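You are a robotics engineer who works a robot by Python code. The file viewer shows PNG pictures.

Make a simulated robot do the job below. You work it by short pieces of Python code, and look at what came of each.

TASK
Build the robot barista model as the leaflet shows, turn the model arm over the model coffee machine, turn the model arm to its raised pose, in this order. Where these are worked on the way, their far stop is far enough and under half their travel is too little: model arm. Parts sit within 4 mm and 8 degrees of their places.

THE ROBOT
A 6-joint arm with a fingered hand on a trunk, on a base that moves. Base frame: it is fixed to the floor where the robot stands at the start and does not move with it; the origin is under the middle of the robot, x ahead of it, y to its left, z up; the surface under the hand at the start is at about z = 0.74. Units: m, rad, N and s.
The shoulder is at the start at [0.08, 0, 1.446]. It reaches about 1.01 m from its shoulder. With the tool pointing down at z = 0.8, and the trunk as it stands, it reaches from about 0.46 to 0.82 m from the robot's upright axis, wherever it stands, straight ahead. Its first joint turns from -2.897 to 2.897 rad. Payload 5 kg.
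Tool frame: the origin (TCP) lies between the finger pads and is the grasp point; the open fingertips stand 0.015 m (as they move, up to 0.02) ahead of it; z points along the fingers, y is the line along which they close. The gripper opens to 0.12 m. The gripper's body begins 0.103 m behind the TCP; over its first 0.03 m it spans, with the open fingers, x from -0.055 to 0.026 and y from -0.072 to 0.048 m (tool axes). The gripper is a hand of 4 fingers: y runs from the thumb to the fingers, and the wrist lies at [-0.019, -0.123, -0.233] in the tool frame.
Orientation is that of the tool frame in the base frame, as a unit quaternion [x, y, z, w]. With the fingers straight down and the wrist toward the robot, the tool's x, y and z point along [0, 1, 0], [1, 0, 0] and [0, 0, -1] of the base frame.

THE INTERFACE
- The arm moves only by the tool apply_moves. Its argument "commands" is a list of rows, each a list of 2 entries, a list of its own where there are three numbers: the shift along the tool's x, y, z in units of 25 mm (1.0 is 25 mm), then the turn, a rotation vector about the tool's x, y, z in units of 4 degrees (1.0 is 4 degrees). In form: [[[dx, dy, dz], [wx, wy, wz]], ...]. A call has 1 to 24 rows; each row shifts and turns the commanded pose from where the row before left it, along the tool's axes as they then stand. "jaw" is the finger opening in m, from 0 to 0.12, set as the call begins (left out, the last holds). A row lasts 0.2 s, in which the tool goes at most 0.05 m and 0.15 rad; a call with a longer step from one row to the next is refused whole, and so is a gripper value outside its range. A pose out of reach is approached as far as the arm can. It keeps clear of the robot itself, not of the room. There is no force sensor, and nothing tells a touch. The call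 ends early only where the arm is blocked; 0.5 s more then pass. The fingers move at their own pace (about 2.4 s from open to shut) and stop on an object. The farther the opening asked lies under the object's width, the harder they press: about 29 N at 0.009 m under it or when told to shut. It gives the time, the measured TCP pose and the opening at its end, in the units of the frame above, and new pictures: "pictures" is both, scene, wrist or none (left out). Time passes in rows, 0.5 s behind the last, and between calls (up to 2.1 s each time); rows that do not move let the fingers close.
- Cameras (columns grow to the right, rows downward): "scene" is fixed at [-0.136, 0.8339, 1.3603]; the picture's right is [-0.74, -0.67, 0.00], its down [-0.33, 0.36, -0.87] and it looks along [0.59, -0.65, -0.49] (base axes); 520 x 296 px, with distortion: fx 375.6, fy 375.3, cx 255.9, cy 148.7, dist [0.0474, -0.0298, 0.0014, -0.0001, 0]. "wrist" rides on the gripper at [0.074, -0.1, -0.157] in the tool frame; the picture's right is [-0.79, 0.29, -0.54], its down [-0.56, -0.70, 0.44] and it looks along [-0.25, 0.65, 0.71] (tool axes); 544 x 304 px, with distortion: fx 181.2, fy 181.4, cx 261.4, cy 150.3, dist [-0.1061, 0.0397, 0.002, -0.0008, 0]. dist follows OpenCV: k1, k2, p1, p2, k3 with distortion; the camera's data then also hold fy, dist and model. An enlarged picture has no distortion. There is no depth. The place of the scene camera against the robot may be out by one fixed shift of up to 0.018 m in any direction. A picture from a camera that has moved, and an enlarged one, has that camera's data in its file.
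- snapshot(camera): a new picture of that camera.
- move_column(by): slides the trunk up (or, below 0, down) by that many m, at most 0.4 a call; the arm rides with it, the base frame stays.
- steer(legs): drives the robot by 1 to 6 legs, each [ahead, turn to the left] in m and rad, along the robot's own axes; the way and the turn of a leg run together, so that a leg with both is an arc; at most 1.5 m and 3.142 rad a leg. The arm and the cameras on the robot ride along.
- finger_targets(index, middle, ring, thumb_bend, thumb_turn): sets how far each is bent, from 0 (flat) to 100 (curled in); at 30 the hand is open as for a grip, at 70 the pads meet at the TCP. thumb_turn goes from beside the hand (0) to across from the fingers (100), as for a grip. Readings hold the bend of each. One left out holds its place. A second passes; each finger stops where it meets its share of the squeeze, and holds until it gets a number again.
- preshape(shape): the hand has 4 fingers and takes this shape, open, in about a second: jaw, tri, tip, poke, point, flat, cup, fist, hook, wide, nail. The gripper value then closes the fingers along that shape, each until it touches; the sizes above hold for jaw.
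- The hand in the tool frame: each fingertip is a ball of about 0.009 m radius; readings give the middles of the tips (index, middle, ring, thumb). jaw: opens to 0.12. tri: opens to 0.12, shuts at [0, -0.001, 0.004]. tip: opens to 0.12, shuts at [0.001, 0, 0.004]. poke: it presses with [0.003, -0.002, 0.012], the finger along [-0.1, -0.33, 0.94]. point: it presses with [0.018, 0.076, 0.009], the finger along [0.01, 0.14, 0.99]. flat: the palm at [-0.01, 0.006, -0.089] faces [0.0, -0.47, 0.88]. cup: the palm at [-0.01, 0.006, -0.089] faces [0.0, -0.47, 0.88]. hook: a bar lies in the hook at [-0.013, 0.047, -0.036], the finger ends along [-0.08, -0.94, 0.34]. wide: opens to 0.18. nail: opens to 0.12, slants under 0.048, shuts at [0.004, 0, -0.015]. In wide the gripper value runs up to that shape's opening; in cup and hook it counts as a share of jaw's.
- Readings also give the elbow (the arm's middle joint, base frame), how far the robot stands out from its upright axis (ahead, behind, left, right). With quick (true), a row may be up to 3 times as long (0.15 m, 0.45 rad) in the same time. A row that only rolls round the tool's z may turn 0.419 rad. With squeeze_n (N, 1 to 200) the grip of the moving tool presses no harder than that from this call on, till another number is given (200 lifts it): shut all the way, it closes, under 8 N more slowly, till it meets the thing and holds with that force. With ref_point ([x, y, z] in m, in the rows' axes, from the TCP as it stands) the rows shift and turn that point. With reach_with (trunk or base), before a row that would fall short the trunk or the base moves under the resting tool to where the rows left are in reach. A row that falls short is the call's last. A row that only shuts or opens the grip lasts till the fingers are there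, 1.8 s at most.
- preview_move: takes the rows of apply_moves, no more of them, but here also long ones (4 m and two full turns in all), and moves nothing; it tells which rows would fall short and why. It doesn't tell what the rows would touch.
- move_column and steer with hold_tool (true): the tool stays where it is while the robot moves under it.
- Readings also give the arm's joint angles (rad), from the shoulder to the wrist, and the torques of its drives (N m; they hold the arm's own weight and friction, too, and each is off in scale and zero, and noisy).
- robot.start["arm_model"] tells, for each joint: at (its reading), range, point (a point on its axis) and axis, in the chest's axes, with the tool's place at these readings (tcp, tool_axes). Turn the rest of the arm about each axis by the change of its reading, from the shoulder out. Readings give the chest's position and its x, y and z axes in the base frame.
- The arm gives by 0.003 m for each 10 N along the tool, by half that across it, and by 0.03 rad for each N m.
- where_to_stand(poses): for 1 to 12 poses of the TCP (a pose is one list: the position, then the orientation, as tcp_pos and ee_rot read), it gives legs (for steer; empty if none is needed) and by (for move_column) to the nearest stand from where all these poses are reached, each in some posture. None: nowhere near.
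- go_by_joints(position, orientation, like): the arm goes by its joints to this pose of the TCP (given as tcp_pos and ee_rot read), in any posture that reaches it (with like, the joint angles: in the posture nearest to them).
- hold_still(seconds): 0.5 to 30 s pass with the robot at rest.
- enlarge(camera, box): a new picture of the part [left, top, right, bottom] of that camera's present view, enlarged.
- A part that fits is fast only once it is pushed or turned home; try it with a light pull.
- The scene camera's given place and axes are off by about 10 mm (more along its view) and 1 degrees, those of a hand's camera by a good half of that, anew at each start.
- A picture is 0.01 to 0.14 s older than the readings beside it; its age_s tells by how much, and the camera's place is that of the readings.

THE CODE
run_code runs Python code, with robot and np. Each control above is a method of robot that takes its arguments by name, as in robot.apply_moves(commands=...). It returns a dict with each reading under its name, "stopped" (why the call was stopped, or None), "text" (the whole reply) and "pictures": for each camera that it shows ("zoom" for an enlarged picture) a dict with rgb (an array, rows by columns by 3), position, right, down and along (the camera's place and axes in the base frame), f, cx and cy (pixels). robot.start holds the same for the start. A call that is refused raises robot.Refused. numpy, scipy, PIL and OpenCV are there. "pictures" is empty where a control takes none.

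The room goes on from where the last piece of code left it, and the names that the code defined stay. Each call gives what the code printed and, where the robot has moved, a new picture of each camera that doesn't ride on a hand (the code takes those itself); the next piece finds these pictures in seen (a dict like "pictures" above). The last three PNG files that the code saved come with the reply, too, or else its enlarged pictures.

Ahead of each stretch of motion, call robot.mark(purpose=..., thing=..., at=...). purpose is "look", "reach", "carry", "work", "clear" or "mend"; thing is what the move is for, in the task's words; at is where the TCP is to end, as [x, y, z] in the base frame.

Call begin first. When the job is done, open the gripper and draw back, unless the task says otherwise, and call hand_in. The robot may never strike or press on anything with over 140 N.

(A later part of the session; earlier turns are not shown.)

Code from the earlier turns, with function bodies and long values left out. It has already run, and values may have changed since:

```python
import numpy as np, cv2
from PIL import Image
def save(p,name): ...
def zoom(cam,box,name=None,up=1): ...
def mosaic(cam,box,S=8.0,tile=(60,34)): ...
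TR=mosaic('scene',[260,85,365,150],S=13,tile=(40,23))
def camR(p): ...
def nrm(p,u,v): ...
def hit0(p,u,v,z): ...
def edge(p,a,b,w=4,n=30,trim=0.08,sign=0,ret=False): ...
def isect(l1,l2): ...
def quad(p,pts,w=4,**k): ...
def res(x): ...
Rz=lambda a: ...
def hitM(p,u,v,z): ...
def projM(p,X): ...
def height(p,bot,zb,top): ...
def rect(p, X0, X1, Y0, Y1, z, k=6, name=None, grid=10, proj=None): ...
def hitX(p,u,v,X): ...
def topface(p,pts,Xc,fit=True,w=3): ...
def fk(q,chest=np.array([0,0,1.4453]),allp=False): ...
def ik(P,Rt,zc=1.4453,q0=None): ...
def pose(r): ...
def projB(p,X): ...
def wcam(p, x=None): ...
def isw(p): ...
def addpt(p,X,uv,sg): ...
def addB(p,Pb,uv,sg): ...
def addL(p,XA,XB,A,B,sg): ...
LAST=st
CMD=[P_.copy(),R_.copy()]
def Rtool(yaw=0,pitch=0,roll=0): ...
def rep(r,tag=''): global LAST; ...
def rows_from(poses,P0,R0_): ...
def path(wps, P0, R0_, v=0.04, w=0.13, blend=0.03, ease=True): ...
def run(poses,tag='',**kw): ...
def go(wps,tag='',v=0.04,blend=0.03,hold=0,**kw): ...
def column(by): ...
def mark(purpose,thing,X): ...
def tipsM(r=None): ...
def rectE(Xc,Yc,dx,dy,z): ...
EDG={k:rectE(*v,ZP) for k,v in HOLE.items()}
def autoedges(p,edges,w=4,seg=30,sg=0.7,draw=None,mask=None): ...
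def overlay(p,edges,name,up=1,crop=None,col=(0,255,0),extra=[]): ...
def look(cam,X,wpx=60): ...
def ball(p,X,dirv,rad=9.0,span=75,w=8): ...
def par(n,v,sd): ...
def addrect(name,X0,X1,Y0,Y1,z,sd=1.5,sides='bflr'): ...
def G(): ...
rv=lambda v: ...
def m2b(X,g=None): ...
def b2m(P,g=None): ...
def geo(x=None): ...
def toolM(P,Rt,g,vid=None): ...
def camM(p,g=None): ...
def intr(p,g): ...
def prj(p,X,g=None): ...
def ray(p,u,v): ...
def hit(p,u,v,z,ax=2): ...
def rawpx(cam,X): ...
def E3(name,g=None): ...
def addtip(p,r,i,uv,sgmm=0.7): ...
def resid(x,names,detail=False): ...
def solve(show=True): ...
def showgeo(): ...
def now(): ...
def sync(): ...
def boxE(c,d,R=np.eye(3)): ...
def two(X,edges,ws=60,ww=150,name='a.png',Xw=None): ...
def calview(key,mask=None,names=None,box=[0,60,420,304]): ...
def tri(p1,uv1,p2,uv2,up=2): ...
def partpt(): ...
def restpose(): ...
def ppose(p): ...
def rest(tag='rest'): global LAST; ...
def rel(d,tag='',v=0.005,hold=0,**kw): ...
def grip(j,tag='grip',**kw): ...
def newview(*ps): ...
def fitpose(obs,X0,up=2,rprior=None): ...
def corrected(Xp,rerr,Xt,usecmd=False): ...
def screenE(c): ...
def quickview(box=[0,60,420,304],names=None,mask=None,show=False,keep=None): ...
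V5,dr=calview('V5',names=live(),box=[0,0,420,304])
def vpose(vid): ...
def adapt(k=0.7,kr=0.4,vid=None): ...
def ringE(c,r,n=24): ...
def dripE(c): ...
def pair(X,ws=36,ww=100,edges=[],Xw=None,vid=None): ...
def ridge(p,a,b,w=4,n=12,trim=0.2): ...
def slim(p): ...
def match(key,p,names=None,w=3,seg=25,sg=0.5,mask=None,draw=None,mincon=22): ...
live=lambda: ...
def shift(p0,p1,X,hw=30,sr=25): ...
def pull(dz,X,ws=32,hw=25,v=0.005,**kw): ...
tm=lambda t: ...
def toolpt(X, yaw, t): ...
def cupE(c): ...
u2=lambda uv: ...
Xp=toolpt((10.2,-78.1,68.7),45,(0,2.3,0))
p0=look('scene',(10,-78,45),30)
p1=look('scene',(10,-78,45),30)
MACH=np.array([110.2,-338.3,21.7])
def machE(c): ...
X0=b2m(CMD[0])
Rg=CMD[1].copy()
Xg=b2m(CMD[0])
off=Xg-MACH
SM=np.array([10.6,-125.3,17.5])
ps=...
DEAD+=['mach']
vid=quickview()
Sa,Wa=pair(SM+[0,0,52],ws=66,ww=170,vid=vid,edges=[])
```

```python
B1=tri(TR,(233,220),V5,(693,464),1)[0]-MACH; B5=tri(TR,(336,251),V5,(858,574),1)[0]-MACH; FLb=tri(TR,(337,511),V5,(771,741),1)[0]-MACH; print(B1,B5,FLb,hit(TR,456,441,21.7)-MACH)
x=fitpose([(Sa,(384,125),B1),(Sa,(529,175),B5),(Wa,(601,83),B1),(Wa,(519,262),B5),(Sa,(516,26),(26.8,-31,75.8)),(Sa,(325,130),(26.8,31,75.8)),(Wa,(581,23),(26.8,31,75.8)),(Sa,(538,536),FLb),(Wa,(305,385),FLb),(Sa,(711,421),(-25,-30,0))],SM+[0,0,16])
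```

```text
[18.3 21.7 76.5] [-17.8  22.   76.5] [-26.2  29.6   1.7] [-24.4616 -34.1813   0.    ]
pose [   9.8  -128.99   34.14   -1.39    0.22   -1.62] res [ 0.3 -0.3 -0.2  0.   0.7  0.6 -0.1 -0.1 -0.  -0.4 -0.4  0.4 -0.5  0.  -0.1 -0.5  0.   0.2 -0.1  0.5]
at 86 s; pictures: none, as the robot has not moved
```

```python
def insert(x,S,thing,pre=12.0,press=11,v=0.005,**kw):
    Xc,Rc=corrected(x[:3],x[3:],np.array(S,float)+[0,0,pre]); mark('work',thing,Xc-[0,0,pre])
    ps=path([(m2b(Xc),Rc)],*CMD,v=0.004,w=0.05,ease=False); ps+=[ps[-1]]; ps+=path([(m2b(Xc-[0,0,pre+press]),Rc)],m2b(Xc),Rc,v=v,ease=False); ps+=[ps[-1]]
    run(ps,'press',**kw); print('  tq',LAST['joint torques'],(np.array(LAST['fingertips'])[[0,1,3]]*1e3).round(1).tolist()); rest(); print('  expected seat TCP z %.1f'%(Xc[2]-pre))
insert(x,(10.6,-125.4,17.5),'coffee machine')
Sg,Wg=two(SM+[0,0,40],machE(SM),ws=60,ww=170)
```

```text
press t88.0 M [  14.2 -126.4   96. ] dev [ 3.3 -0.9 17.3] rdev [-0.18 -0.38 -0.23] open 47.4 chest 1.466 
  tq [-2.61, -2.24, 0.17, -4.72, -0.66, -0.82, -0.22] [[10.7, 30.6, 4.2], [-11.9, 31.0, 4.1], [-0.1, -35.9, 3.7]]
rest t88.0 M [  12.  -126.6   95.1] dev [ 1.1 -1.2 16.4] rdev [-0.11 -0.34 -0.21] open 47.4 chest 1.466 
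  expected seat TCP z 89.7
at 88 s; pictures: scene, a.png
```

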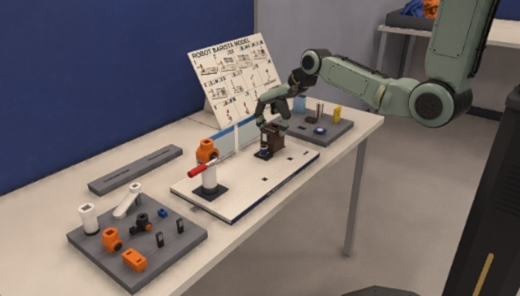

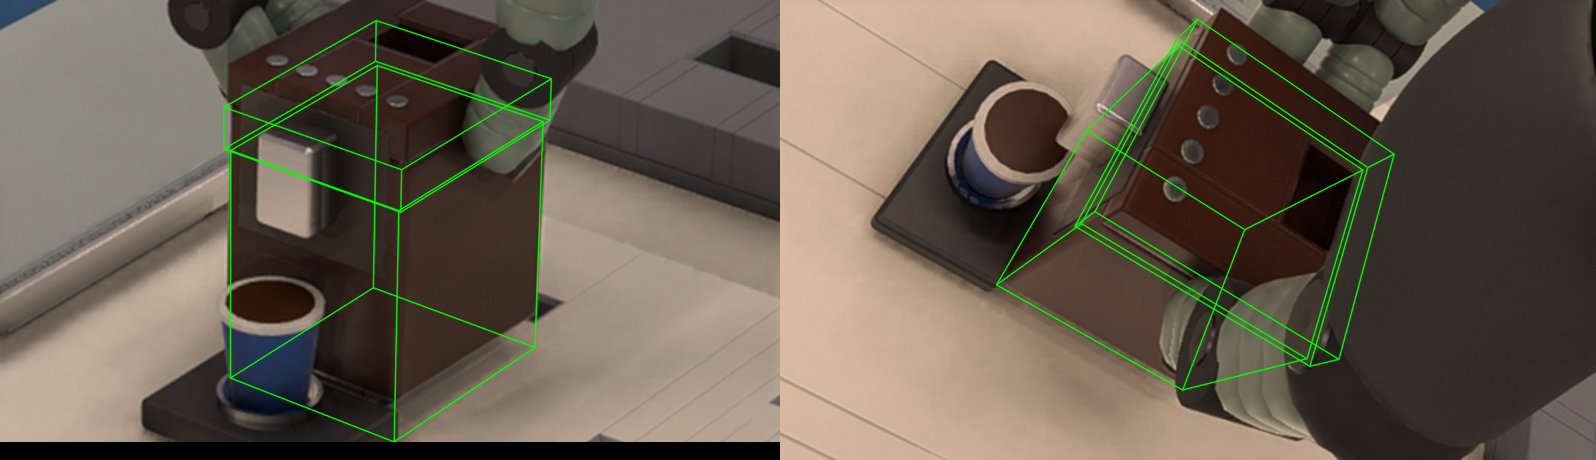

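```python
mark('mend','coffee machine',b2m(CMD[0])+[0,0,18])
rel((0,0,18.5),'ease',v=0.008,hold=1)
vid=quickview()
Sa,Wa=pair(SM+[0,0,48],ws=66,ww=170,vid=vid,edges=[])
Sb=look('scene',SM+[-15,10,5],26); overlay(Sb,EDG['mach'],'c.png',up=2);
```

```text
ease t89.2 M [  12.4 -125.7   98. ] dev [ 1.5 -0.2  0.8] rdev [-0.17  0.1  -0.06] open 45.7 chest 1.466 
   tq [-2.2, 8.66, 0.46, 7.67, 0.6, 0.84, 0.12] tips [[11.6, 32.3, 3.8], [-11.4, 31.8, 3.8], [1.0, -34.8, 3.6]]
rest t89.2 M [  12.3 -126.7   96.1] dev [ 1.4 -1.2 -1.1] rdev [-0.26  0.18 -0.07] open 45.7 chest 1.466 
view 11 n 41 corr [ 0.83 -0.52  1.8   1.06 -0.43 -1.45] med 0.18
at 89 s; pictures: scene, a.png, b.png, c.png
```

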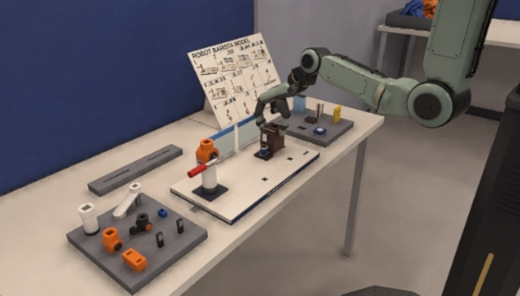

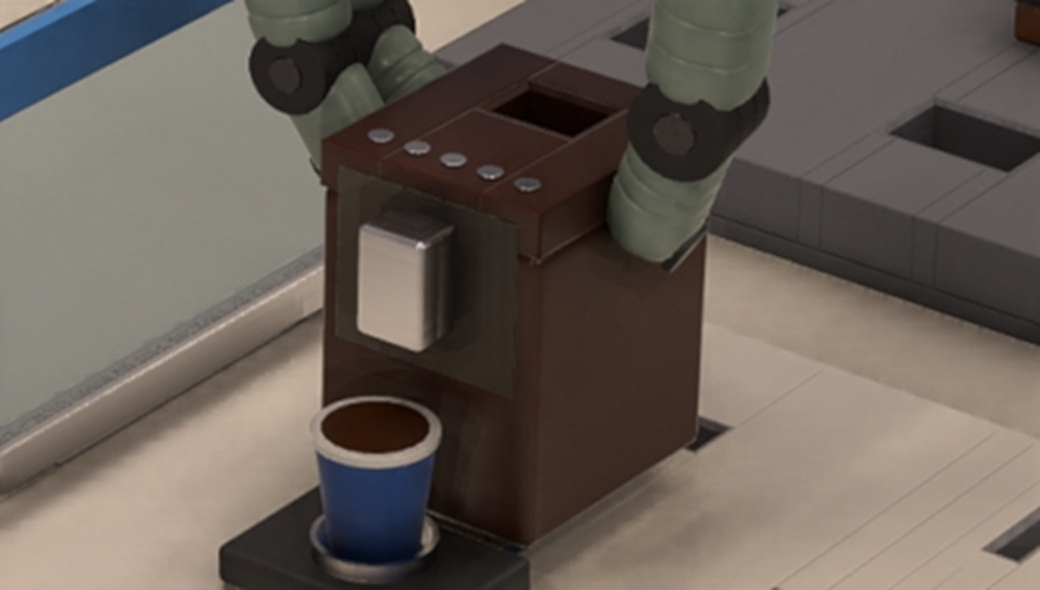

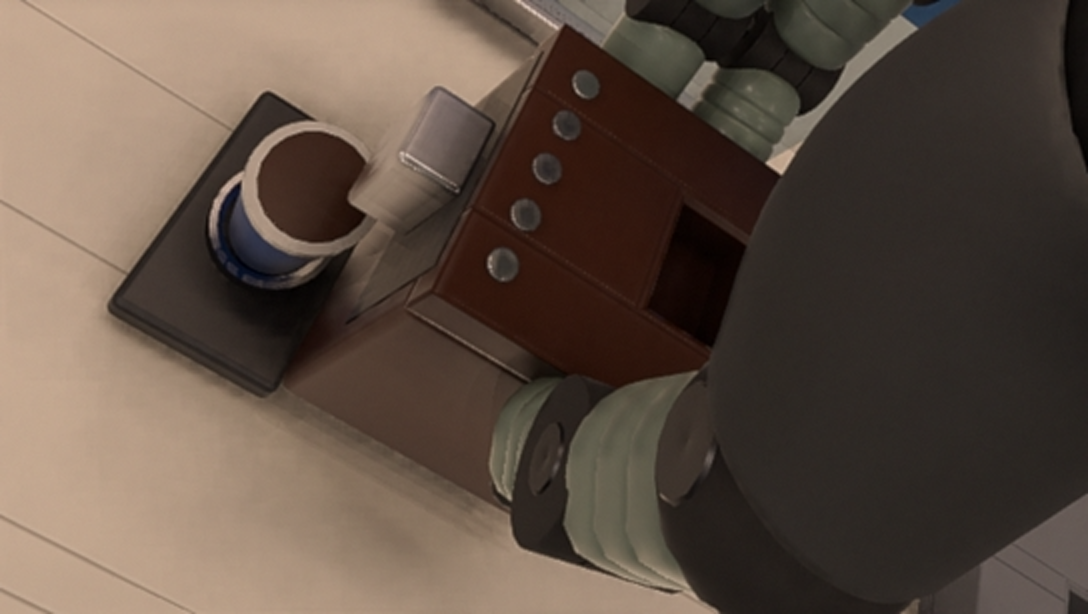

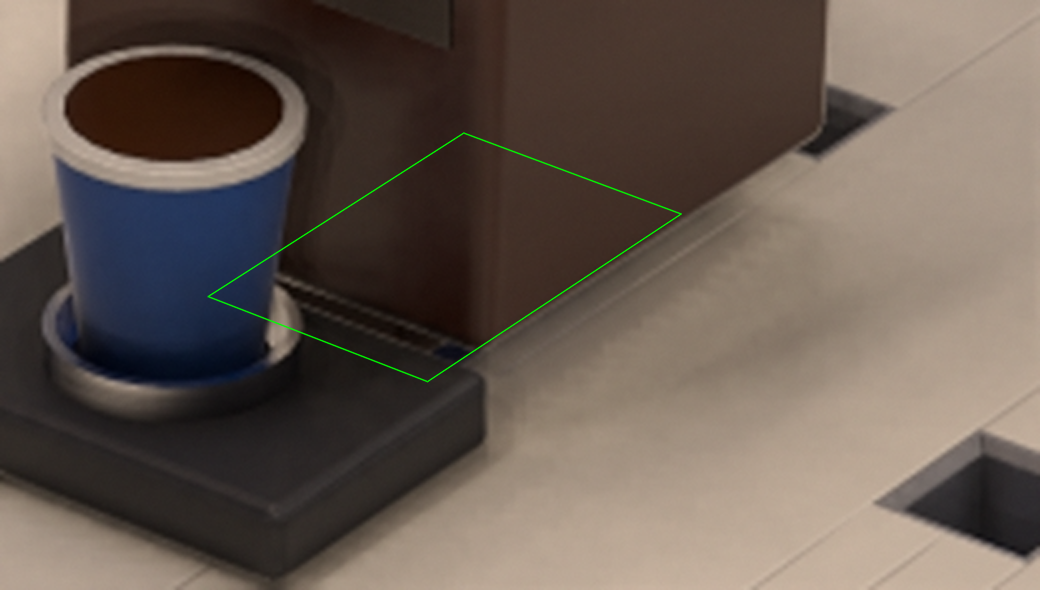

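```python
x=fitpose([(Sa,(380,135),B1),(Sa,(527,185),B5),(Wa,(585,84),B1),(Wa,(502,264),B5),(Sa,(501,43),(26.8,-31,75.8)),(Sa,(321,140),(26.8,31,75.8)),(Wa,(566,23),(26.8,31,75.8)),(Sa,(531,546),FLb),(Wa,(283,383),FLb),(Sa,(698,438),(-25,-30,0))],SM+[0,0,16])
print(vpose(vid)[0],b2m(CMD[0]))
print('drip corners',hit(Wa,*u2((268,90)),25.9),hit(Wa,*u2((107,308)),20),hit(Wa,*u2((268,397)),18))
print('tray hole mach',[hit(Sa,*u2(a),21.7) for a in [(610,36)]],'drip hole',[hit(Sa,*u2(a),21.7) for a in [(889,133),(935,100),(1006,174)]])
Sh=look('scene',MACH,36); overlay(Sh,rectE(110.2,-338.3,28,44,21.7),'a.png',up=1.5);
```

```text
pose [  11.   -125.86   27.31    0.58    0.25    0.15] res [ 0.3  0.  -0.1 -0.1  0.5  0.2  0.1 -0.2  0.6 -0.3 -0.3  0.5 -0.9 -0.2 -0.1 -0.4  0.   0.6 -0.7  0.3]
[  13.1217 -127.1822   97.8539] [  10.9032 -125.439    97.1831]
drip corners [ 36.8008 -61.3819  25.9   ] [-16.0239 -61.0999  20.    ] [-15.1731 -96.5425  18.    ]
tray hole mach [array([ 122.2675, -315.3109,   21.7   ])] drip hole [array([  40.4452, -312.1497,   21.7   ]), array([  41.7027, -333.5733,   21.7   ]), array([   7.6445, -310.7453,   21.7   ])]
at 89 s; pictures: a.png
```

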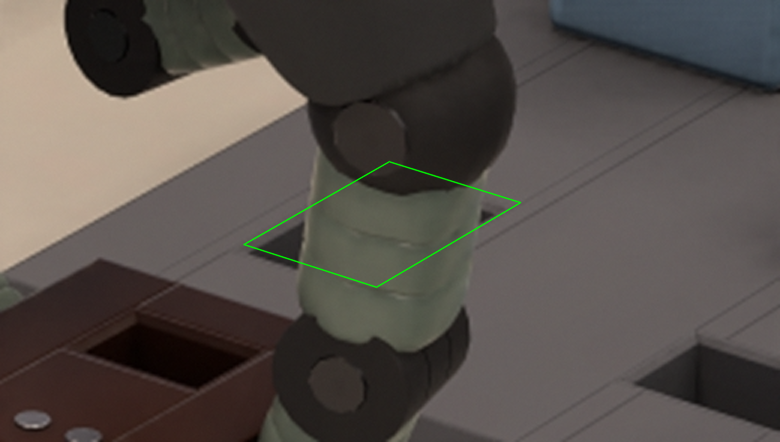

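```python
u15=lambda uv:(np.array(uv,float)+.5)/1.5-.5
print(hit(Sh,*u15((248,252)),21.7),hit(Sh,*u15((497,213)),21.7))
print(look('wrist',MACH,100)['cx'],rawpx('wrist',MACH))
Sh=look('scene',MACH,24); overlay(Sh,[],'a.png',up=2)
overlay(V5,[],'b.png',up=3,crop=(600,0,2200,520));
```

```text
[ 121.7082 -314.1596   21.7   ] [  96.8489 -354.0624   21.7   ]
-135.9 [[338.712  216.6709]]
at 89 s; pictures: a.png, b.png
```

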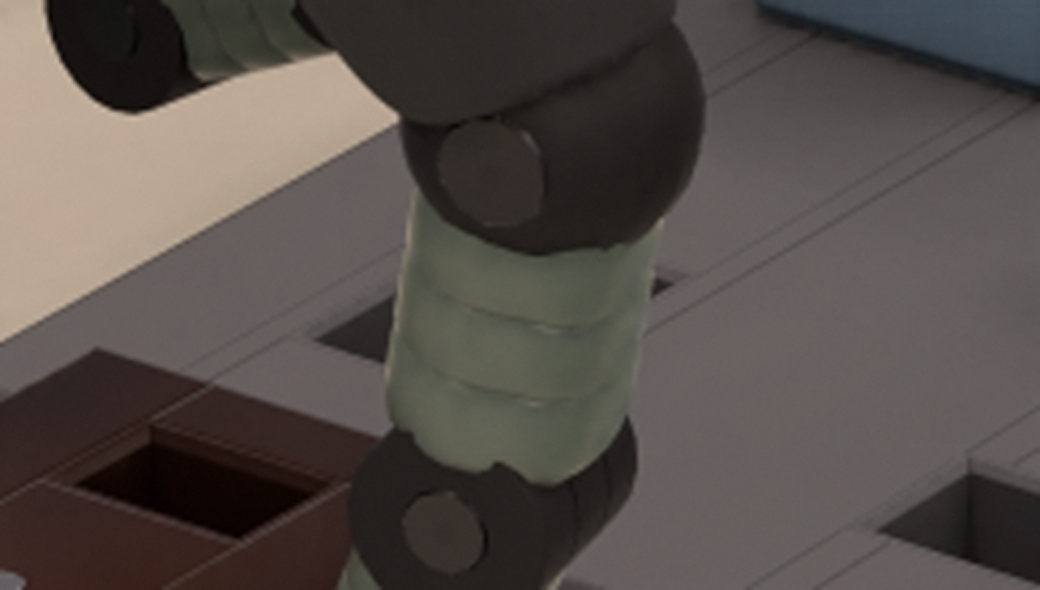

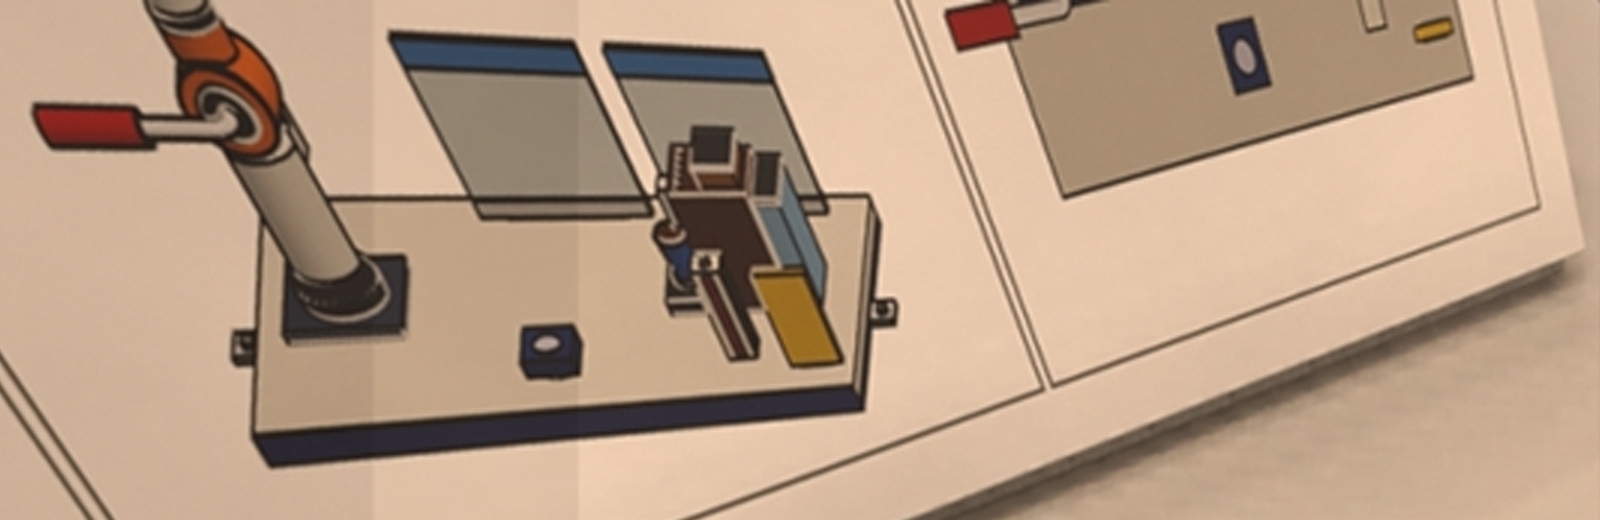

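```python
for a_ in [(297,337),(318,340),(689,279),(673,285)]: print(hit(Sh,*u2(a_),21.7))
print(hit(Sh,*u2((862,527)),21.7),hit(Sh,*u2((971,459)),21.7))
Image.new('RGB',(8,8)).save('a.png')
```

```text
[ 123.4549 -313.3298   21.7   ]
[ 121.0028 -314.1868   21.7   ]
[  96.0654 -355.6333   21.7   ]
[  96.6102 -353.0326   21.7   ]
[  42.2625 -311.6353   21.7   ] [  42.2703 -334.5462   21.7   ]
at 89 s; pictures: a.png
```

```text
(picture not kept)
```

```python
SM=np.array([10.5,-128.8,17.5])
insert(x,SM,'coffee machine',pre=12,press=10)
Sg,Wg=two(SM+[0,0,40],machE(SM),ws=60,ww=170)
```

```text
press t91.1 M [  11.7 -133.2   93.1] dev [ 1.6 -5.6 15.7] rdev [-0.01 -0.53 -0.57] open 46.4 chest 1.465 
  tq [-7.04, -1.57, 0.19, -3.74, 1.88, -0.97, 0.04] [[9.3, 30.6, 4.6], [-11.7, 31.5, 4.1], [-1.8, -37.0, 3.4]]
rest t91.1 M [  13.9 -131.8   92.2] dev [ 3.8 -4.2 14.8] rdev [-0.06 -0.4  -0.44] open 46.4 chest 1.465 
  expected seat TCP z 87.4
at 91 s; pictures: scene, a.png
```

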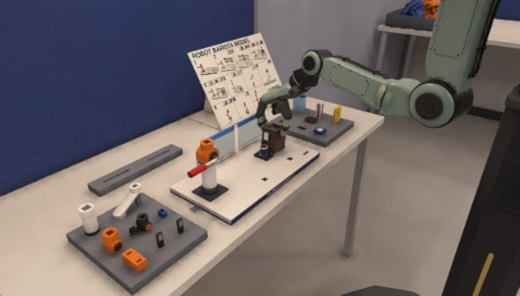

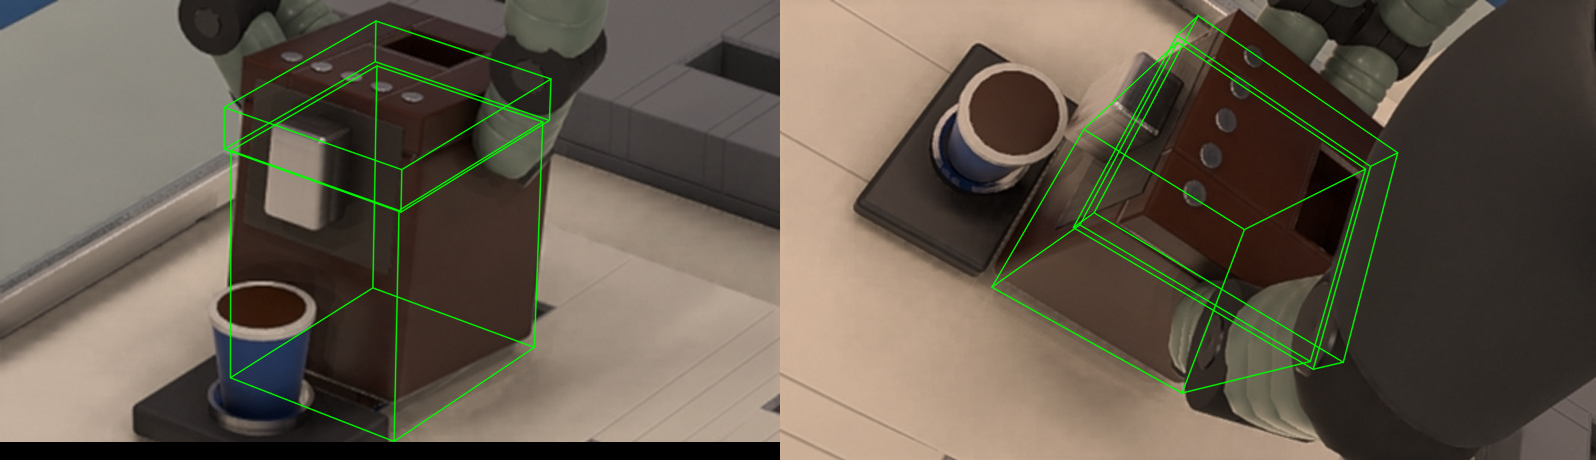

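```python
mark('mend','coffee machine',b2m(CMD[0])+[0,0,30])
rel((0,0,30),'ease',v=0.008,hold=1)
vid=quickview()
Sa,Wa=pair(SM+[0,0,58],ws=66,ww=170,vid=vid,edges=[])
Sb=look('scene',SM+[-10,5,10],26); im=overlay(Sb,EDG['mach'],None,up=2); Image.fromarray((255*(im/255.)**0.6).astype(np.uint8)).save('c.png')
```

```text
ease t92.4 M [  10.5 -127.   104. ] dev [ 0.4  0.7 -3.4] rdev [-0.01 -0.21  0.08] open 45.3 chest 1.465 
   tq [-0.63, 11.03, 1.14, 8.17, 0.64, 1.19, 0.06] tips [[12.1, 31.8, 4.1], [-11.7, 31.5, 4.1], [-0.4, -34.8, 2.2]]
rest t92.4 M [  10.8 -127.4  105.9] dev [ 0.7  0.3 -1.4] rdev [ 0.01 -0.01  0.05] open 45.3 chest 1.465 
view 12 n 41 corr [ 0.18 -0.36 -0.19 -0.19 -0.79 -0.21] med 0.14
at 92 s; pictures: scene, a.png, b.png, c.png
```

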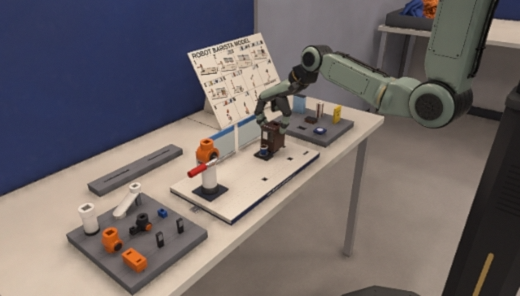

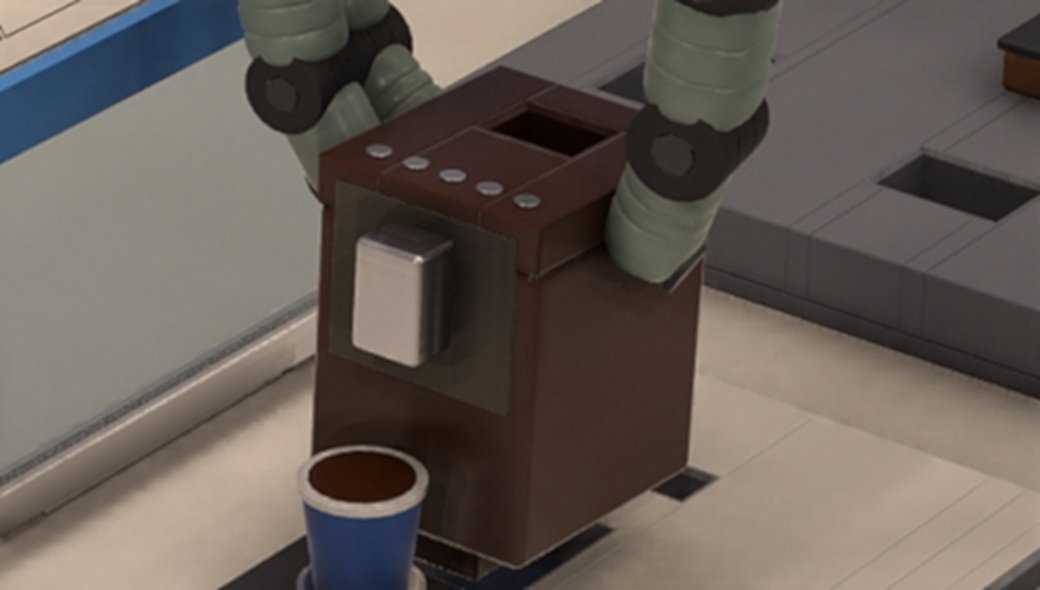

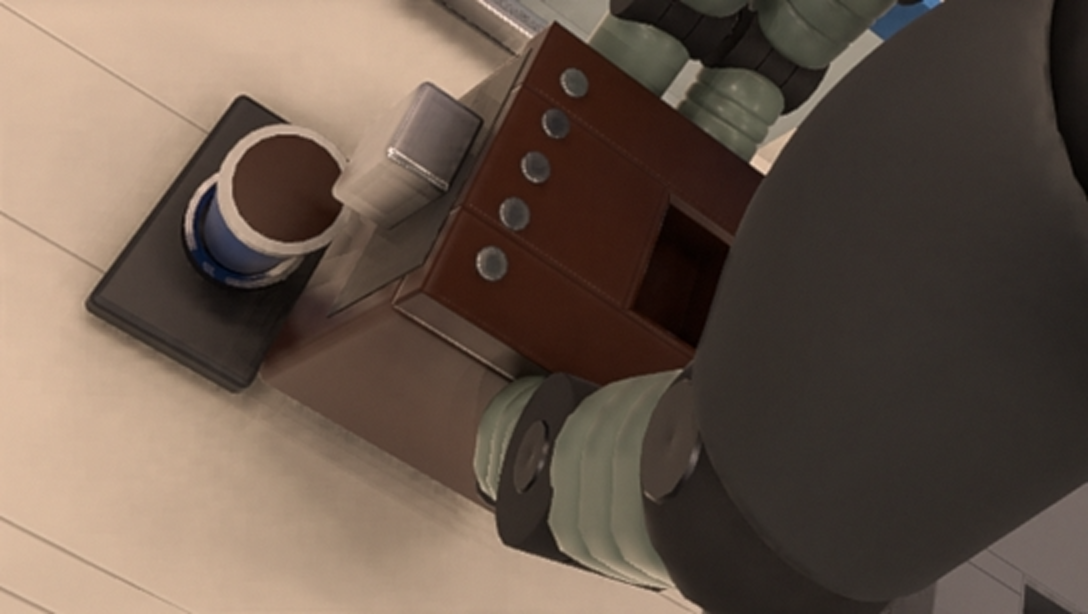

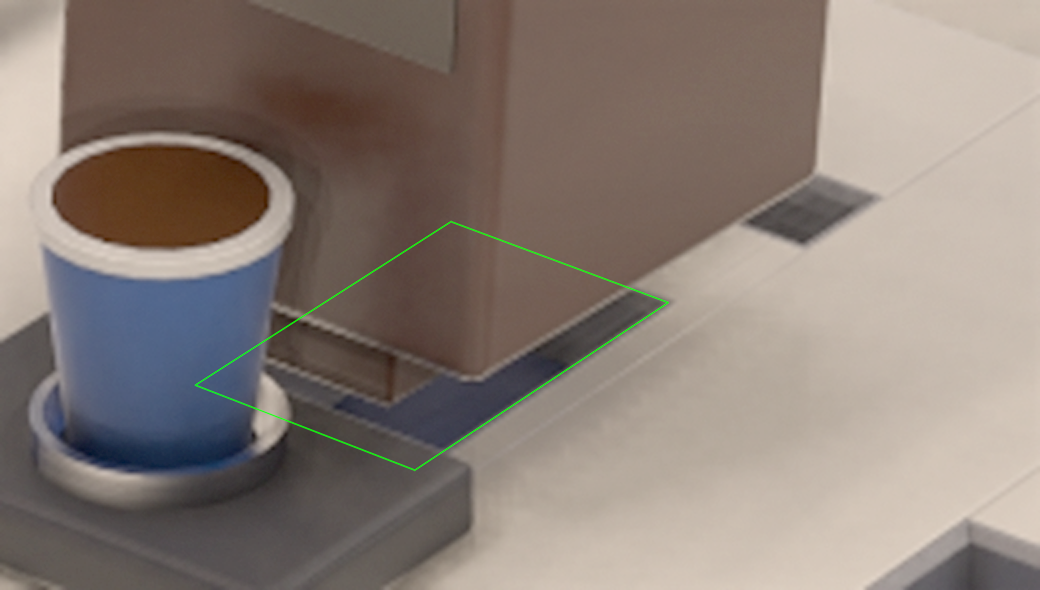

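```python
x=fitpose([(Sa,(378,151),B1),(Sa,(526,201),B5),(Wa,(573,81),B1),(Wa,(491,263),B5),(Sa,(502,65),(26.8,-31,75.8)),(Sa,(321,154),(26.8,31,75.8)),(Wa,(554,20),(26.8,31,75.8)),(Sa,(521,566),FLb),(Wa,(260,378),FLb),(Sa,(689,464),(-25,-30,0))],SM+[0,0,16])
def topart(p,uv,x,val,ax):
    Q=rv(np.radians(x[3:])); C,d=ray(p,*u2(uv)); C=Q.T@(C-x[:3]); d=Q.T@d; return C+d*(val-C[ax])/d[ax]
for X_ in (-11,-12,-13): print(topart(Sb,(389,403),x,X_,0))
print(topart(Sb,(474,381),x,0,2),topart(Sb,(816,172),x,0,2))
Image.new('RGB',(8,8)).save('a.png')
```

```text
pose [   9.48 -125.05   34.63    1.95   -0.12    0.02] res [ 0.4 -0.2 -0.1 -0.1  0.5  0.6 -0.1 -0.3  0.2 -0.5 -0.7  0.5 -0.8  0.   0.1 -0.3  0.   0.1 -0.4  0.5]
[-11.      24.0225  -9.5561]
[-12.      25.4201  -8.6298]
[-13.      26.8178  -7.7036]
[-24.9936  29.2405   0.    ] [-24.83   -30.3424   0.    ]
at 92 s; pictures: a.png
```

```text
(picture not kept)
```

```python
SM=np.array([10.5,-130.1,17.5]); mark('carry','coffee machine',SM+[0,0,70])
Xc,Rc=corrected(x[:3],x[3:],SM+[0,0,12]); go([(Xc,Rc)],'align',v=0.004,hold=1); rest()
vid=quickview()
Sa,Wa=pair(SM+[0,0,50],ws=66,ww=170,vid=vid,edges=machE(SM+[0,0,12]))
```

```text
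align t93.3 M [  12.2 -129.7  101.3] dev [ 0.9  0.6 -1. ] rdev [-0.08 -0.21 -0.07] open 45.3 chest 1.465 
rest t93.3 M [  12.3 -130.7  101.3] dev [ 1.  -0.5 -1. ] rdev [-0.13 -0.08  0.04] open 45.3 chest 1.465 
view 13 n 41 corr [ 0.43  0.14  0.09  1.07 -0.9  -0.74] med 0.18
at 93 s; pictures: scene, a.png, b.png
```

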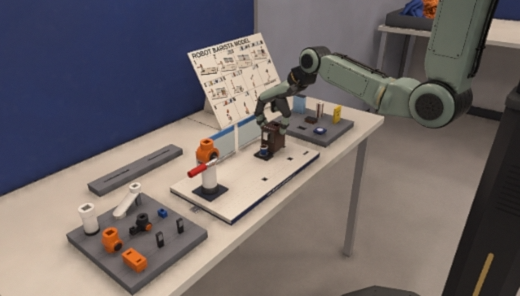

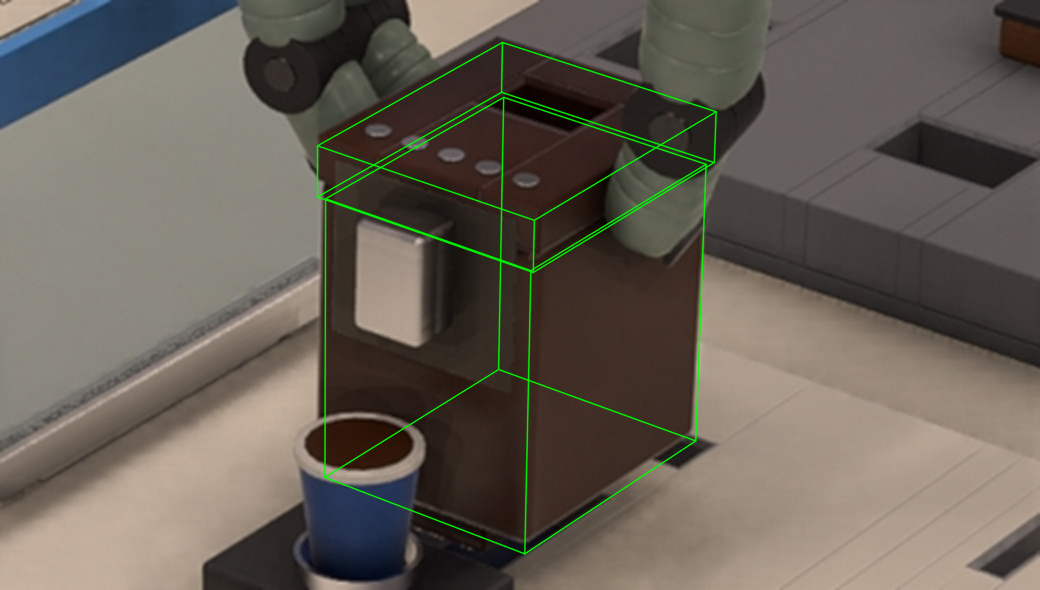

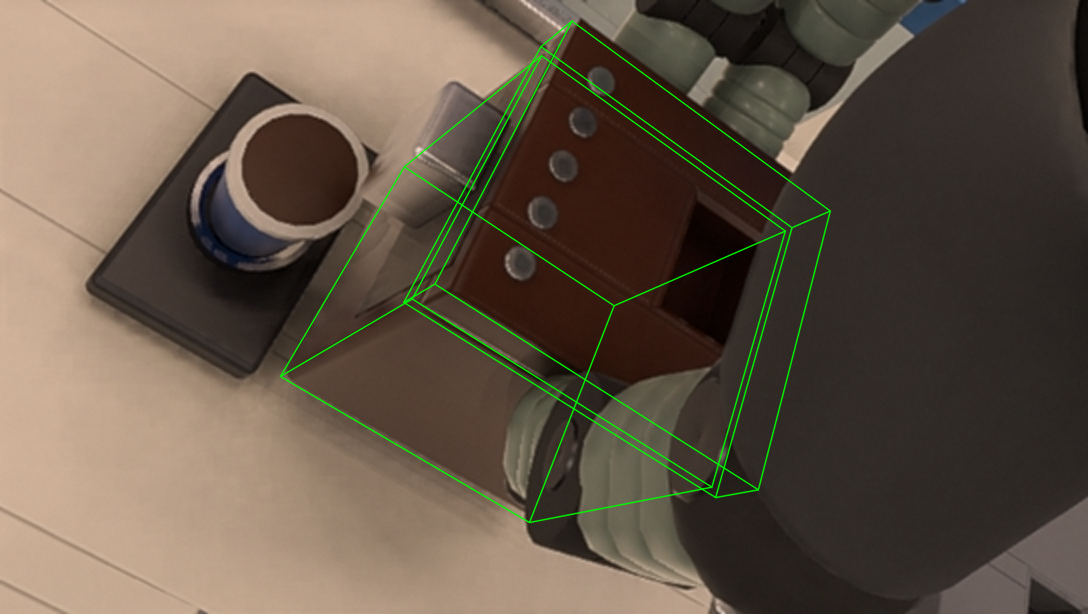

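```python
x=fitpose([(Sa,(377,130),B1),(Sa,(525,180),B5),(Wa,(600,80),B1),(Wa,(519,263),B5),(Sa,(498,37),(26.8,-31,75.8)),(Sa,(318,135),(26.8,31,75.8)),(Wa,(581,19),(26.8,31,75.8)),(Sa,(524,541),(-25,29.3,0)),(Wa,(288,369),(-25,29.3,0)),(Sa,(694,431),(-25,-30.3,0))],SM+[0,0,16])
Q=rv(np.radians(x[3:])); print('peg',x[:3]+Q@[0,4.8,-9.5]); print(topart(Sa,(485,549),x,-12,0)); print(vpose(vid)[0],b2m(CMD[0]))
Image.new('RGB',(8,8)).save('a.png')
```

```text
pose [  11.03 -129.94   31.14    0.28   -0.19    0.48] res [ 0.4 -0.2 -0.  -0.1  0.7  0.2  0.1 -0.5  0.4 -0.5 -0.2  0.4 -0.7 -0.5 -0.1  0.5  0.1  0.8 -0.5  0.2]
peg [  11.0168 -125.0967   21.6639]
[-12.      24.3645  -8.1129]
[  12.698  -130.5887  101.38  ] [  11.2663 -130.2518  102.2799]
at 93 s; pictures: a.png
```

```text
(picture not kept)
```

```python
mark('work','coffee machine',b2m(CMD[0])+[0,0,-13.6])
rel((-0.5,-0.2,-22),'press',v=0.004,hold=1)
Sg,Wg=two(SM+[0,0,40],machE(SM),ws=60,ww=170)
```

```text
press t95.0 M [  12.5 -129.1   87.9] dev [1.7 1.4 7.6] rdev [-0.   -0.29  0.09] open 45.3 chest 1.465 
   tq [1.8, 5.75, 0.22, 1.91, -1.57, 0.54, -0.25] tips [[10.6, 31.3, 4.1], [-10.1, 30.6, 4.5], [-0.4, -35.1, 3.2]]
rest t95.0 M [  12.6 -130.6   87.4] dev [ 1.8 -0.1  7.1] rdev [-0.11 -0.27  0.06] open 45.3 chest 1.465
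at 95 s; pictures: scene, a.png
```

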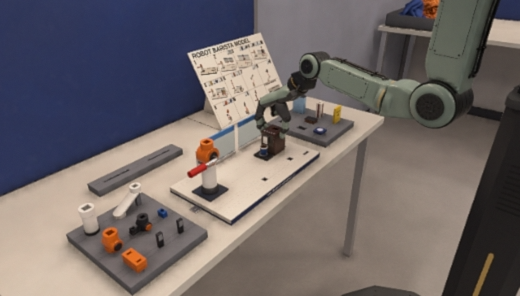

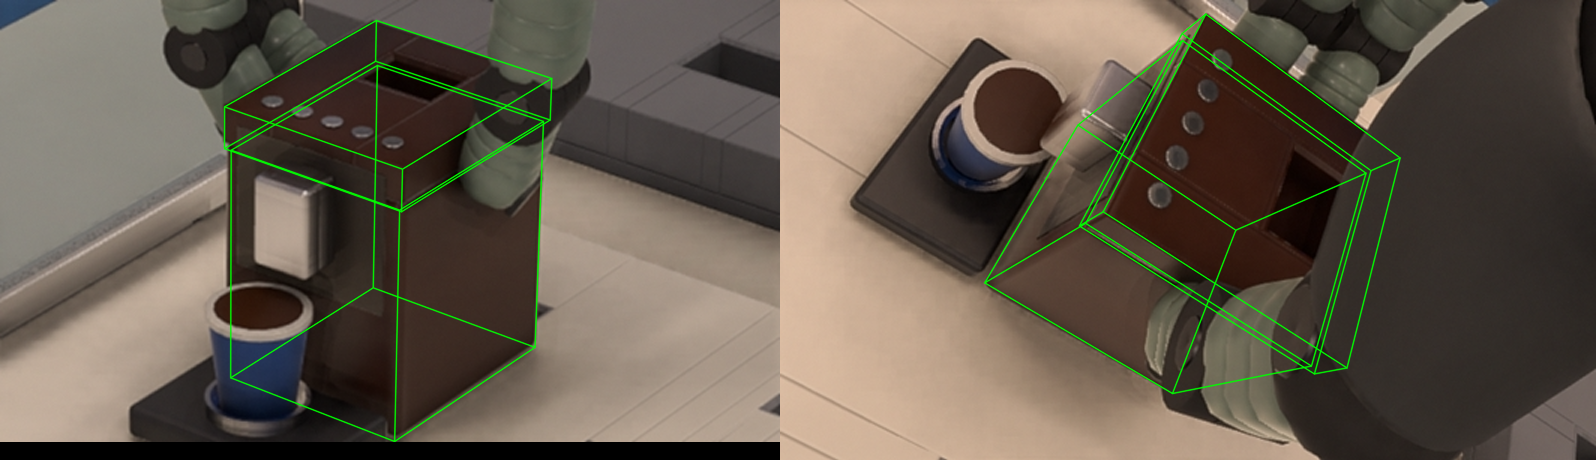

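```python
pull(10.8,SM+[0,40,55],ws=50,hw=25,v=0.006);
```

```text
pull t96.0 M [  12.4 -128.4   87.8] dev [ 1.6  2.1 -3.3] rdev [ 0.    0.03 -0.07] open 45.2 chest 1.466 
   tq [2.83, 11.35, 0.82, 8.76, -0.49, 1.28, 0.04] tips [[11.1, 32.6, 3.5], [-10.1, 30.6, 4.5], [0.5, -35.0, 3.3]]
rest t96.0 M [  12.5 -129.    88.2] dev [ 1.8  1.4 -2.9] rdev [-0.01 -0.02 -0.  ] open 45.2 chest 1.466 
rise -0.05 mm (px 0.1 0.1, ncc 1.00)
at 96 s; pictures: scene, a.png
```

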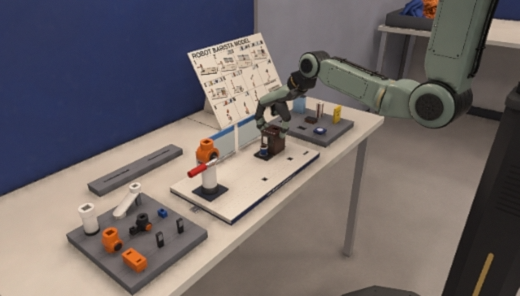

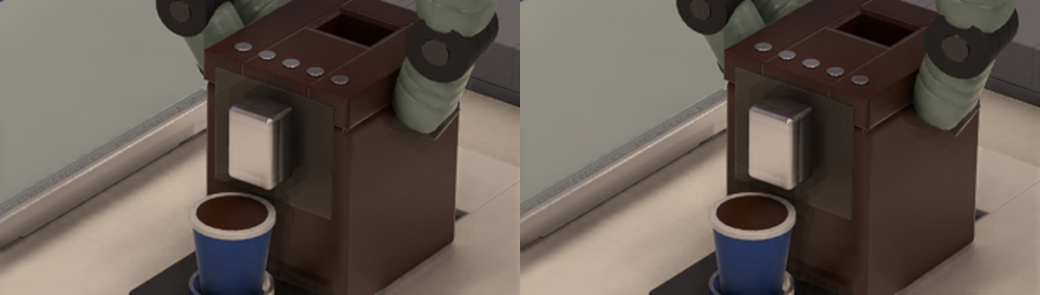

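```python
mark('clear','coffee machine',b2m(CMD[0])+[0,0,35])
grip(0.064,'open'); rest(); vid=quickview(); print(vpose(vid)[0],b2m(CMD[0])); adapt(0.8,0.5,vid)
Sm=look('scene',SM+[0,-12,76],26); Wm=look('wrist',SM+[0,0,76],110); Wm['vid']=vid
overlay(Sm,rectE(10.5,-142.2,24,19,93.3),'b.png',up=1.5);overlay(Wm,rectE(10.5,-142.2,24,19,93.3),'c.png',up=1.5)
HOP=np.array([25.1,-385.6,21.7]); Xg=np.array([25.0,-385.2,37.5]); X0=b2m(CMD[0])
mark('reach','bean hopper',Xg)
go([(X0+[0,0,34],Rtool()),((25,-330,122),Rtool()),(Xg+[0,0,62],Rtool()),(Xg+[0,0,26],Rtool())],'reach',v=0.035,blend=0.015,jaw=0.054); rest()
vid=quickview(); print(vpose(vid)[0],b2m(CMD[0])); adapt(0.8,0.5,vid)
def hopE(c): c=np.array(c,float); return boxE(c+[0,0,12.2],(42,32,2.6))+boxE(c+[0,0,5.5],(38,28,11))
Sa=look('scene',HOP+[0,-15,35],50); Wa=look('wrist',HOP+[0,0,10],120); Wa['vid']=vid
Image.fromarray(np.hstack([overlay(Sa,hopE(HOP),None,up=1.5),overlay(Wa,hopE(HOP),None,up=1.5)[:442]])).save('a.png')
```

```text
open t97.5 M [  10.6 -130.8   88.9] dev [-0.2 -0.3 -2.2] rdev [-0.25 -0.21 -0.07] open 64.5 chest 1.465 
   tips [[10.5, 41.1, 5.2], [-11.2, 40.8, 5.3], [0.1, -43.6, 4.1]] [48.0, 48.0, 96.0, 48.0, 100.0]
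rest t97.5 M [  10.2 -131.8   88.9] dev [-0.6 -1.3 -2.1] rdev [-0.21 -0.06 -0.04] open 64.5 chest 1.465 
view 14 n 39 corr [ 1.63  0.21  0.83  2.42 -1.07  1.12] med 0.23
[  11.7903 -131.558    89.7789] [  10.7663 -130.4518   91.0799]
reach t100.2 M [  25.4 -383.9   63.7] dev [0.4 1.3 0.2] rdev [ 0.08 -0.08 -0.23] open 53.5 chest 1.465 
rest t100.2 M [  24.7 -384.2   63.4] dev [-0.3  1.  -0.1] rdev [ 0.06 -0.01 -0.12] open 53.5 chest 1.465 
view 15 n 23 corr [ 0.82 -0.43 -0.23 -3.43 -0.74  0.34] med 0.33
[  25.4977 -384.5873   63.1194] [  25.  -385.2   63.5]
at 100 s; pictures: scene, b.png, c.png, a.png
```

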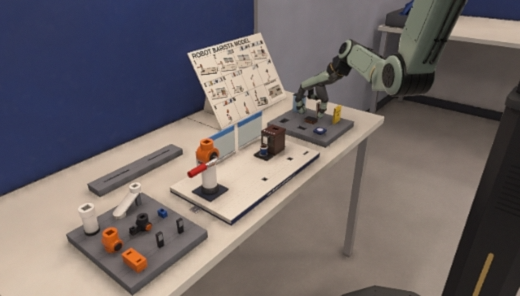

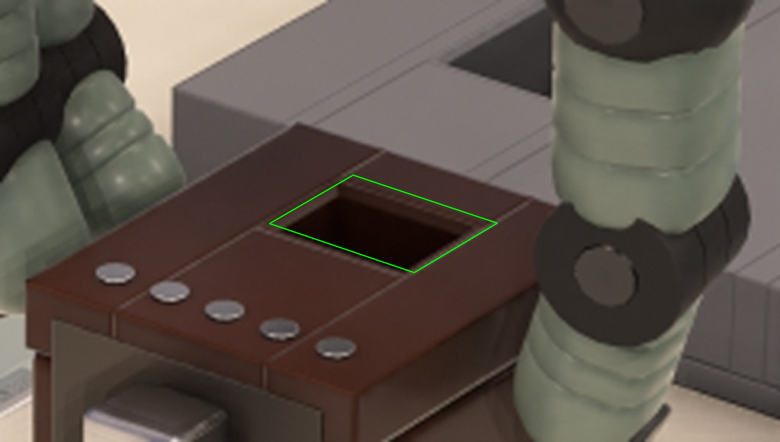

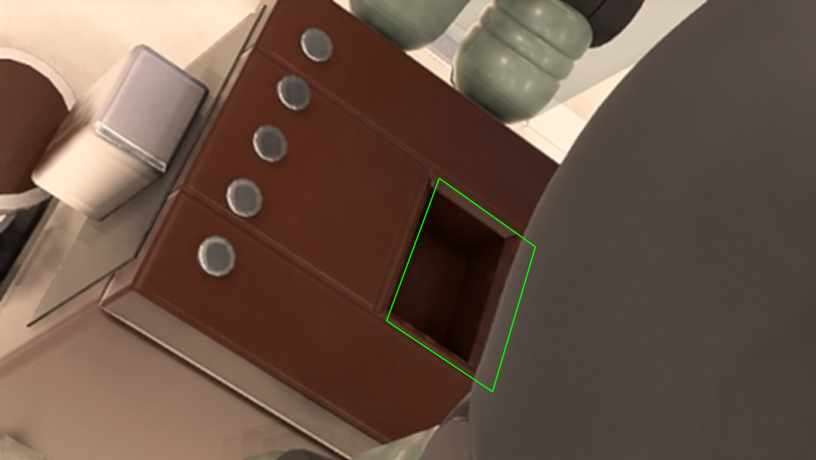

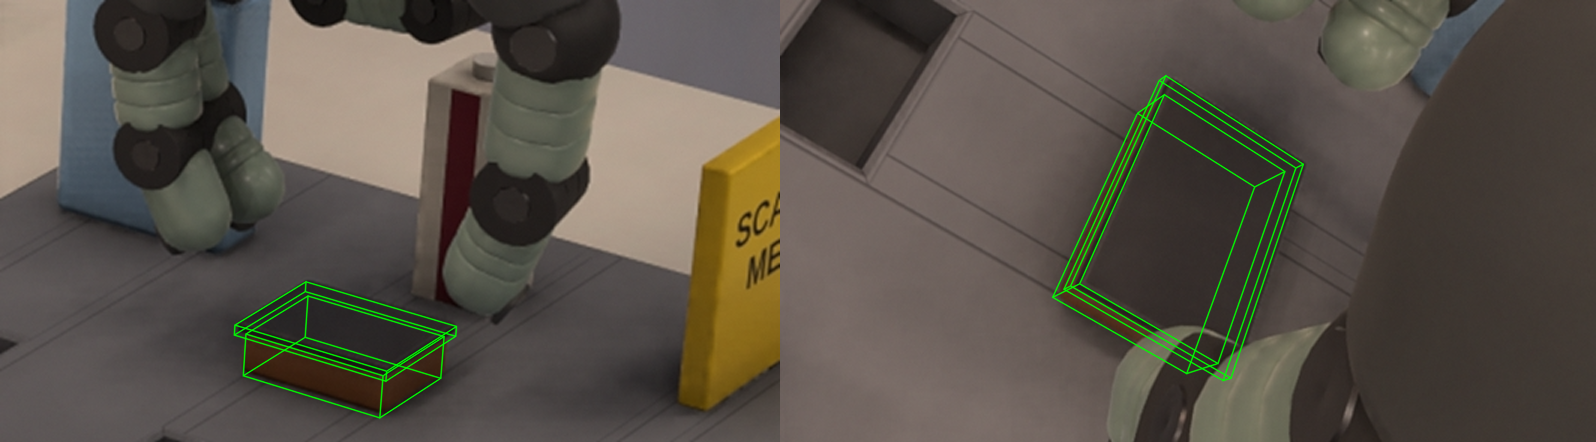

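```python
print([hit(Sm,*u15(a_),93.3).round(1) for a_ in [(260,228),(352,171),(495,220),(404,274)]],[hit(Wm,*u15(a_),93.3).round(1) for a_ in [(432,170),(377,312)]],tri(Sm,(260,228),Wm,(432,170),1.5))
go([(Xg,Rtool())],'down',v=0.012,hold=1); print(LAST['joint torques'])
grip(0.0,'close',squeeze_n=18); rest()
Xg=b2m(CMD[0]); Rg=CMD[1].copy(); off=Xg-HOP; SH=np.array([10.6,-141.7,93.3])
mark('carry','bean hopper',SH+off)
rel((0,0,20),'lift',v=0.008)
Sg,Wg=two(HOP+[0,0,20],hopE(HOP+[0,0,20]),ws=40,ww=120)
```

```text
[array([  22.6, -130.7,   93.3]), array([  23.2, -152.6,   93.3]), array([  -0.8, -152.2,   93.3]), array([  -0.8, -131.4,   93.3])] [array([  22.9, -131.2,   93.3]), array([  -1.2, -131. ,   93.3])] (array([  23.1, -131.4,   92.9]), 0.1)
down t101.3 M [  25.1 -384.7   37.7] dev [0.1 0.5 0.2] rdev [ 0.08 -0.08 -0.23] open 53.5 chest 1.465 
[-1.44, 18.71, 0.99, 7.77, 1.05, 0.91, 0.2]
close t103.0 M [  25.4 -384.4   37.6] dev [0.4 0.8 0.1] rdev [-0.   -0.16 -0.23] open 35.9 chest 1.465 
   tips [[10.9, 26.3, 4.9], [-10.5, 26.1, 5.2], [0.5, -29.3, 3.4]] [59.0, 59.0, 99.0, 57.0, 100.0]
rest t103.0 M [  25.  -385.4   36.7] dev [-0.  -0.2 -0.8] rdev [-0.1  -0.04 -0.21] open 35.9 chest 1.465 
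lift t104.3 M [  24.  -385.8   58.3] dev [-1.  -0.6  0.8] rdev [-0.08 -0.08 -0.23] open 35.9 chest 1.465 
   tq [0.3, 20.05, 0.04, 8.01, 1.21, 0.65, 0.16] tips [[10.9, 26.3, 4.9], [-10.5, 26.1, 5.2], [0.5, -29.3, 3.4]]
rest t104.3 M [  25.2 -386.3   57. ] dev [ 0.2 -1.1 -0.5] rdev [-0.08 -0.   -0.17] open 35.9 chest 1.465
at 104 s; pictures: scene, a.png
```

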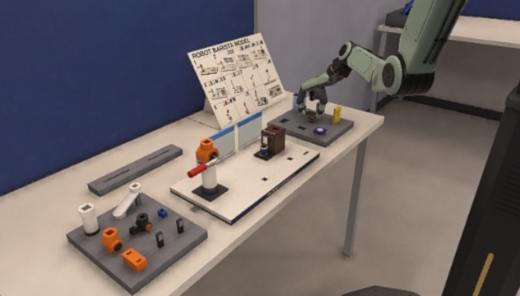

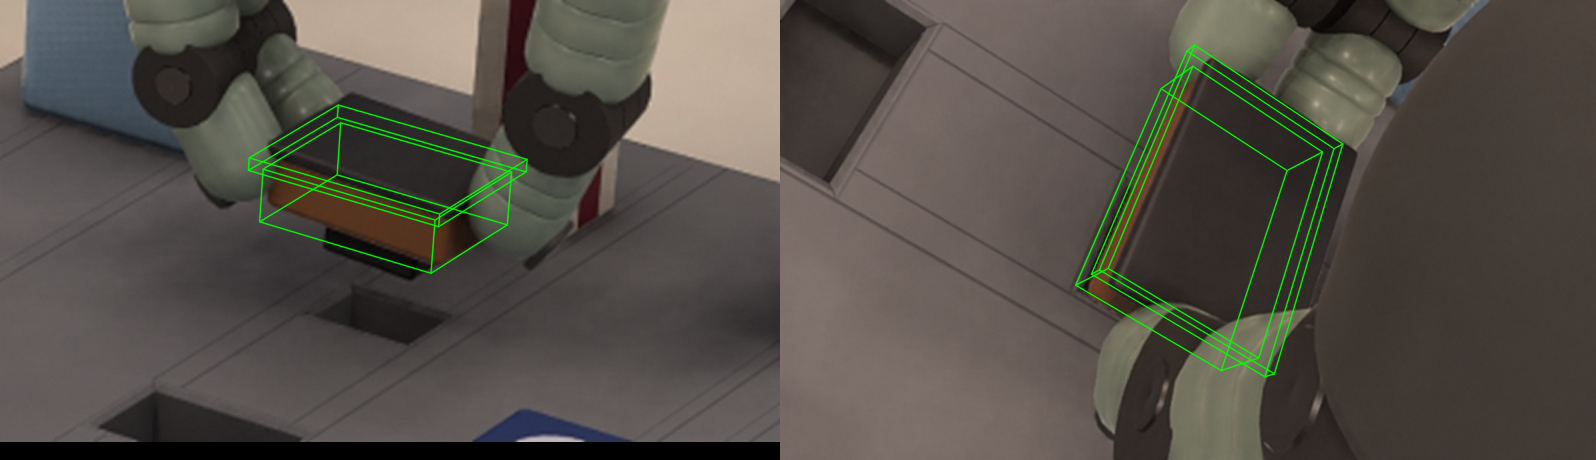

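```python
print(np.mean([hit(Sg,*u15(a_),21.7) for a_ in [(303,315),(358,285),(460,317),(408,344)]],0))
SH=np.array([10.9,-141.6,93.3])
go([(Xg+[-5,40,70],Rg),(SH+off+[0,-70,28],Rg),(SH+off+[0,2,24],Rg),(SH+off+[0,2,14],Rg)],'carry',v=0.035,blend=0.015); rest()
vid=quickview()
Sa,Wa=pair(SH+[0,0,12],ws=36,ww=120,vid=vid,edges=[])
```

```text
[  24.7807 -387.3061   21.7   ]
carry t106.7 M [   9.6 -138.4  124.6] dev [-1.2  0.8  1.5] rdev [-0.33 -0.15 -0.15] open 35.9 chest 1.465 
rest t106.7 M [  10.7 -139.6  123.1] dev [-0.1 -0.4 -0. ] rdev [-0.16  0.06 -0.17] open 35.9 chest 1.465 
view 16 n 44 corr [-0.14 -0.18  0.44  0.03 -0.17 -0.62] med 0.16
at 107 s; pictures: scene, a.png, b.png
```

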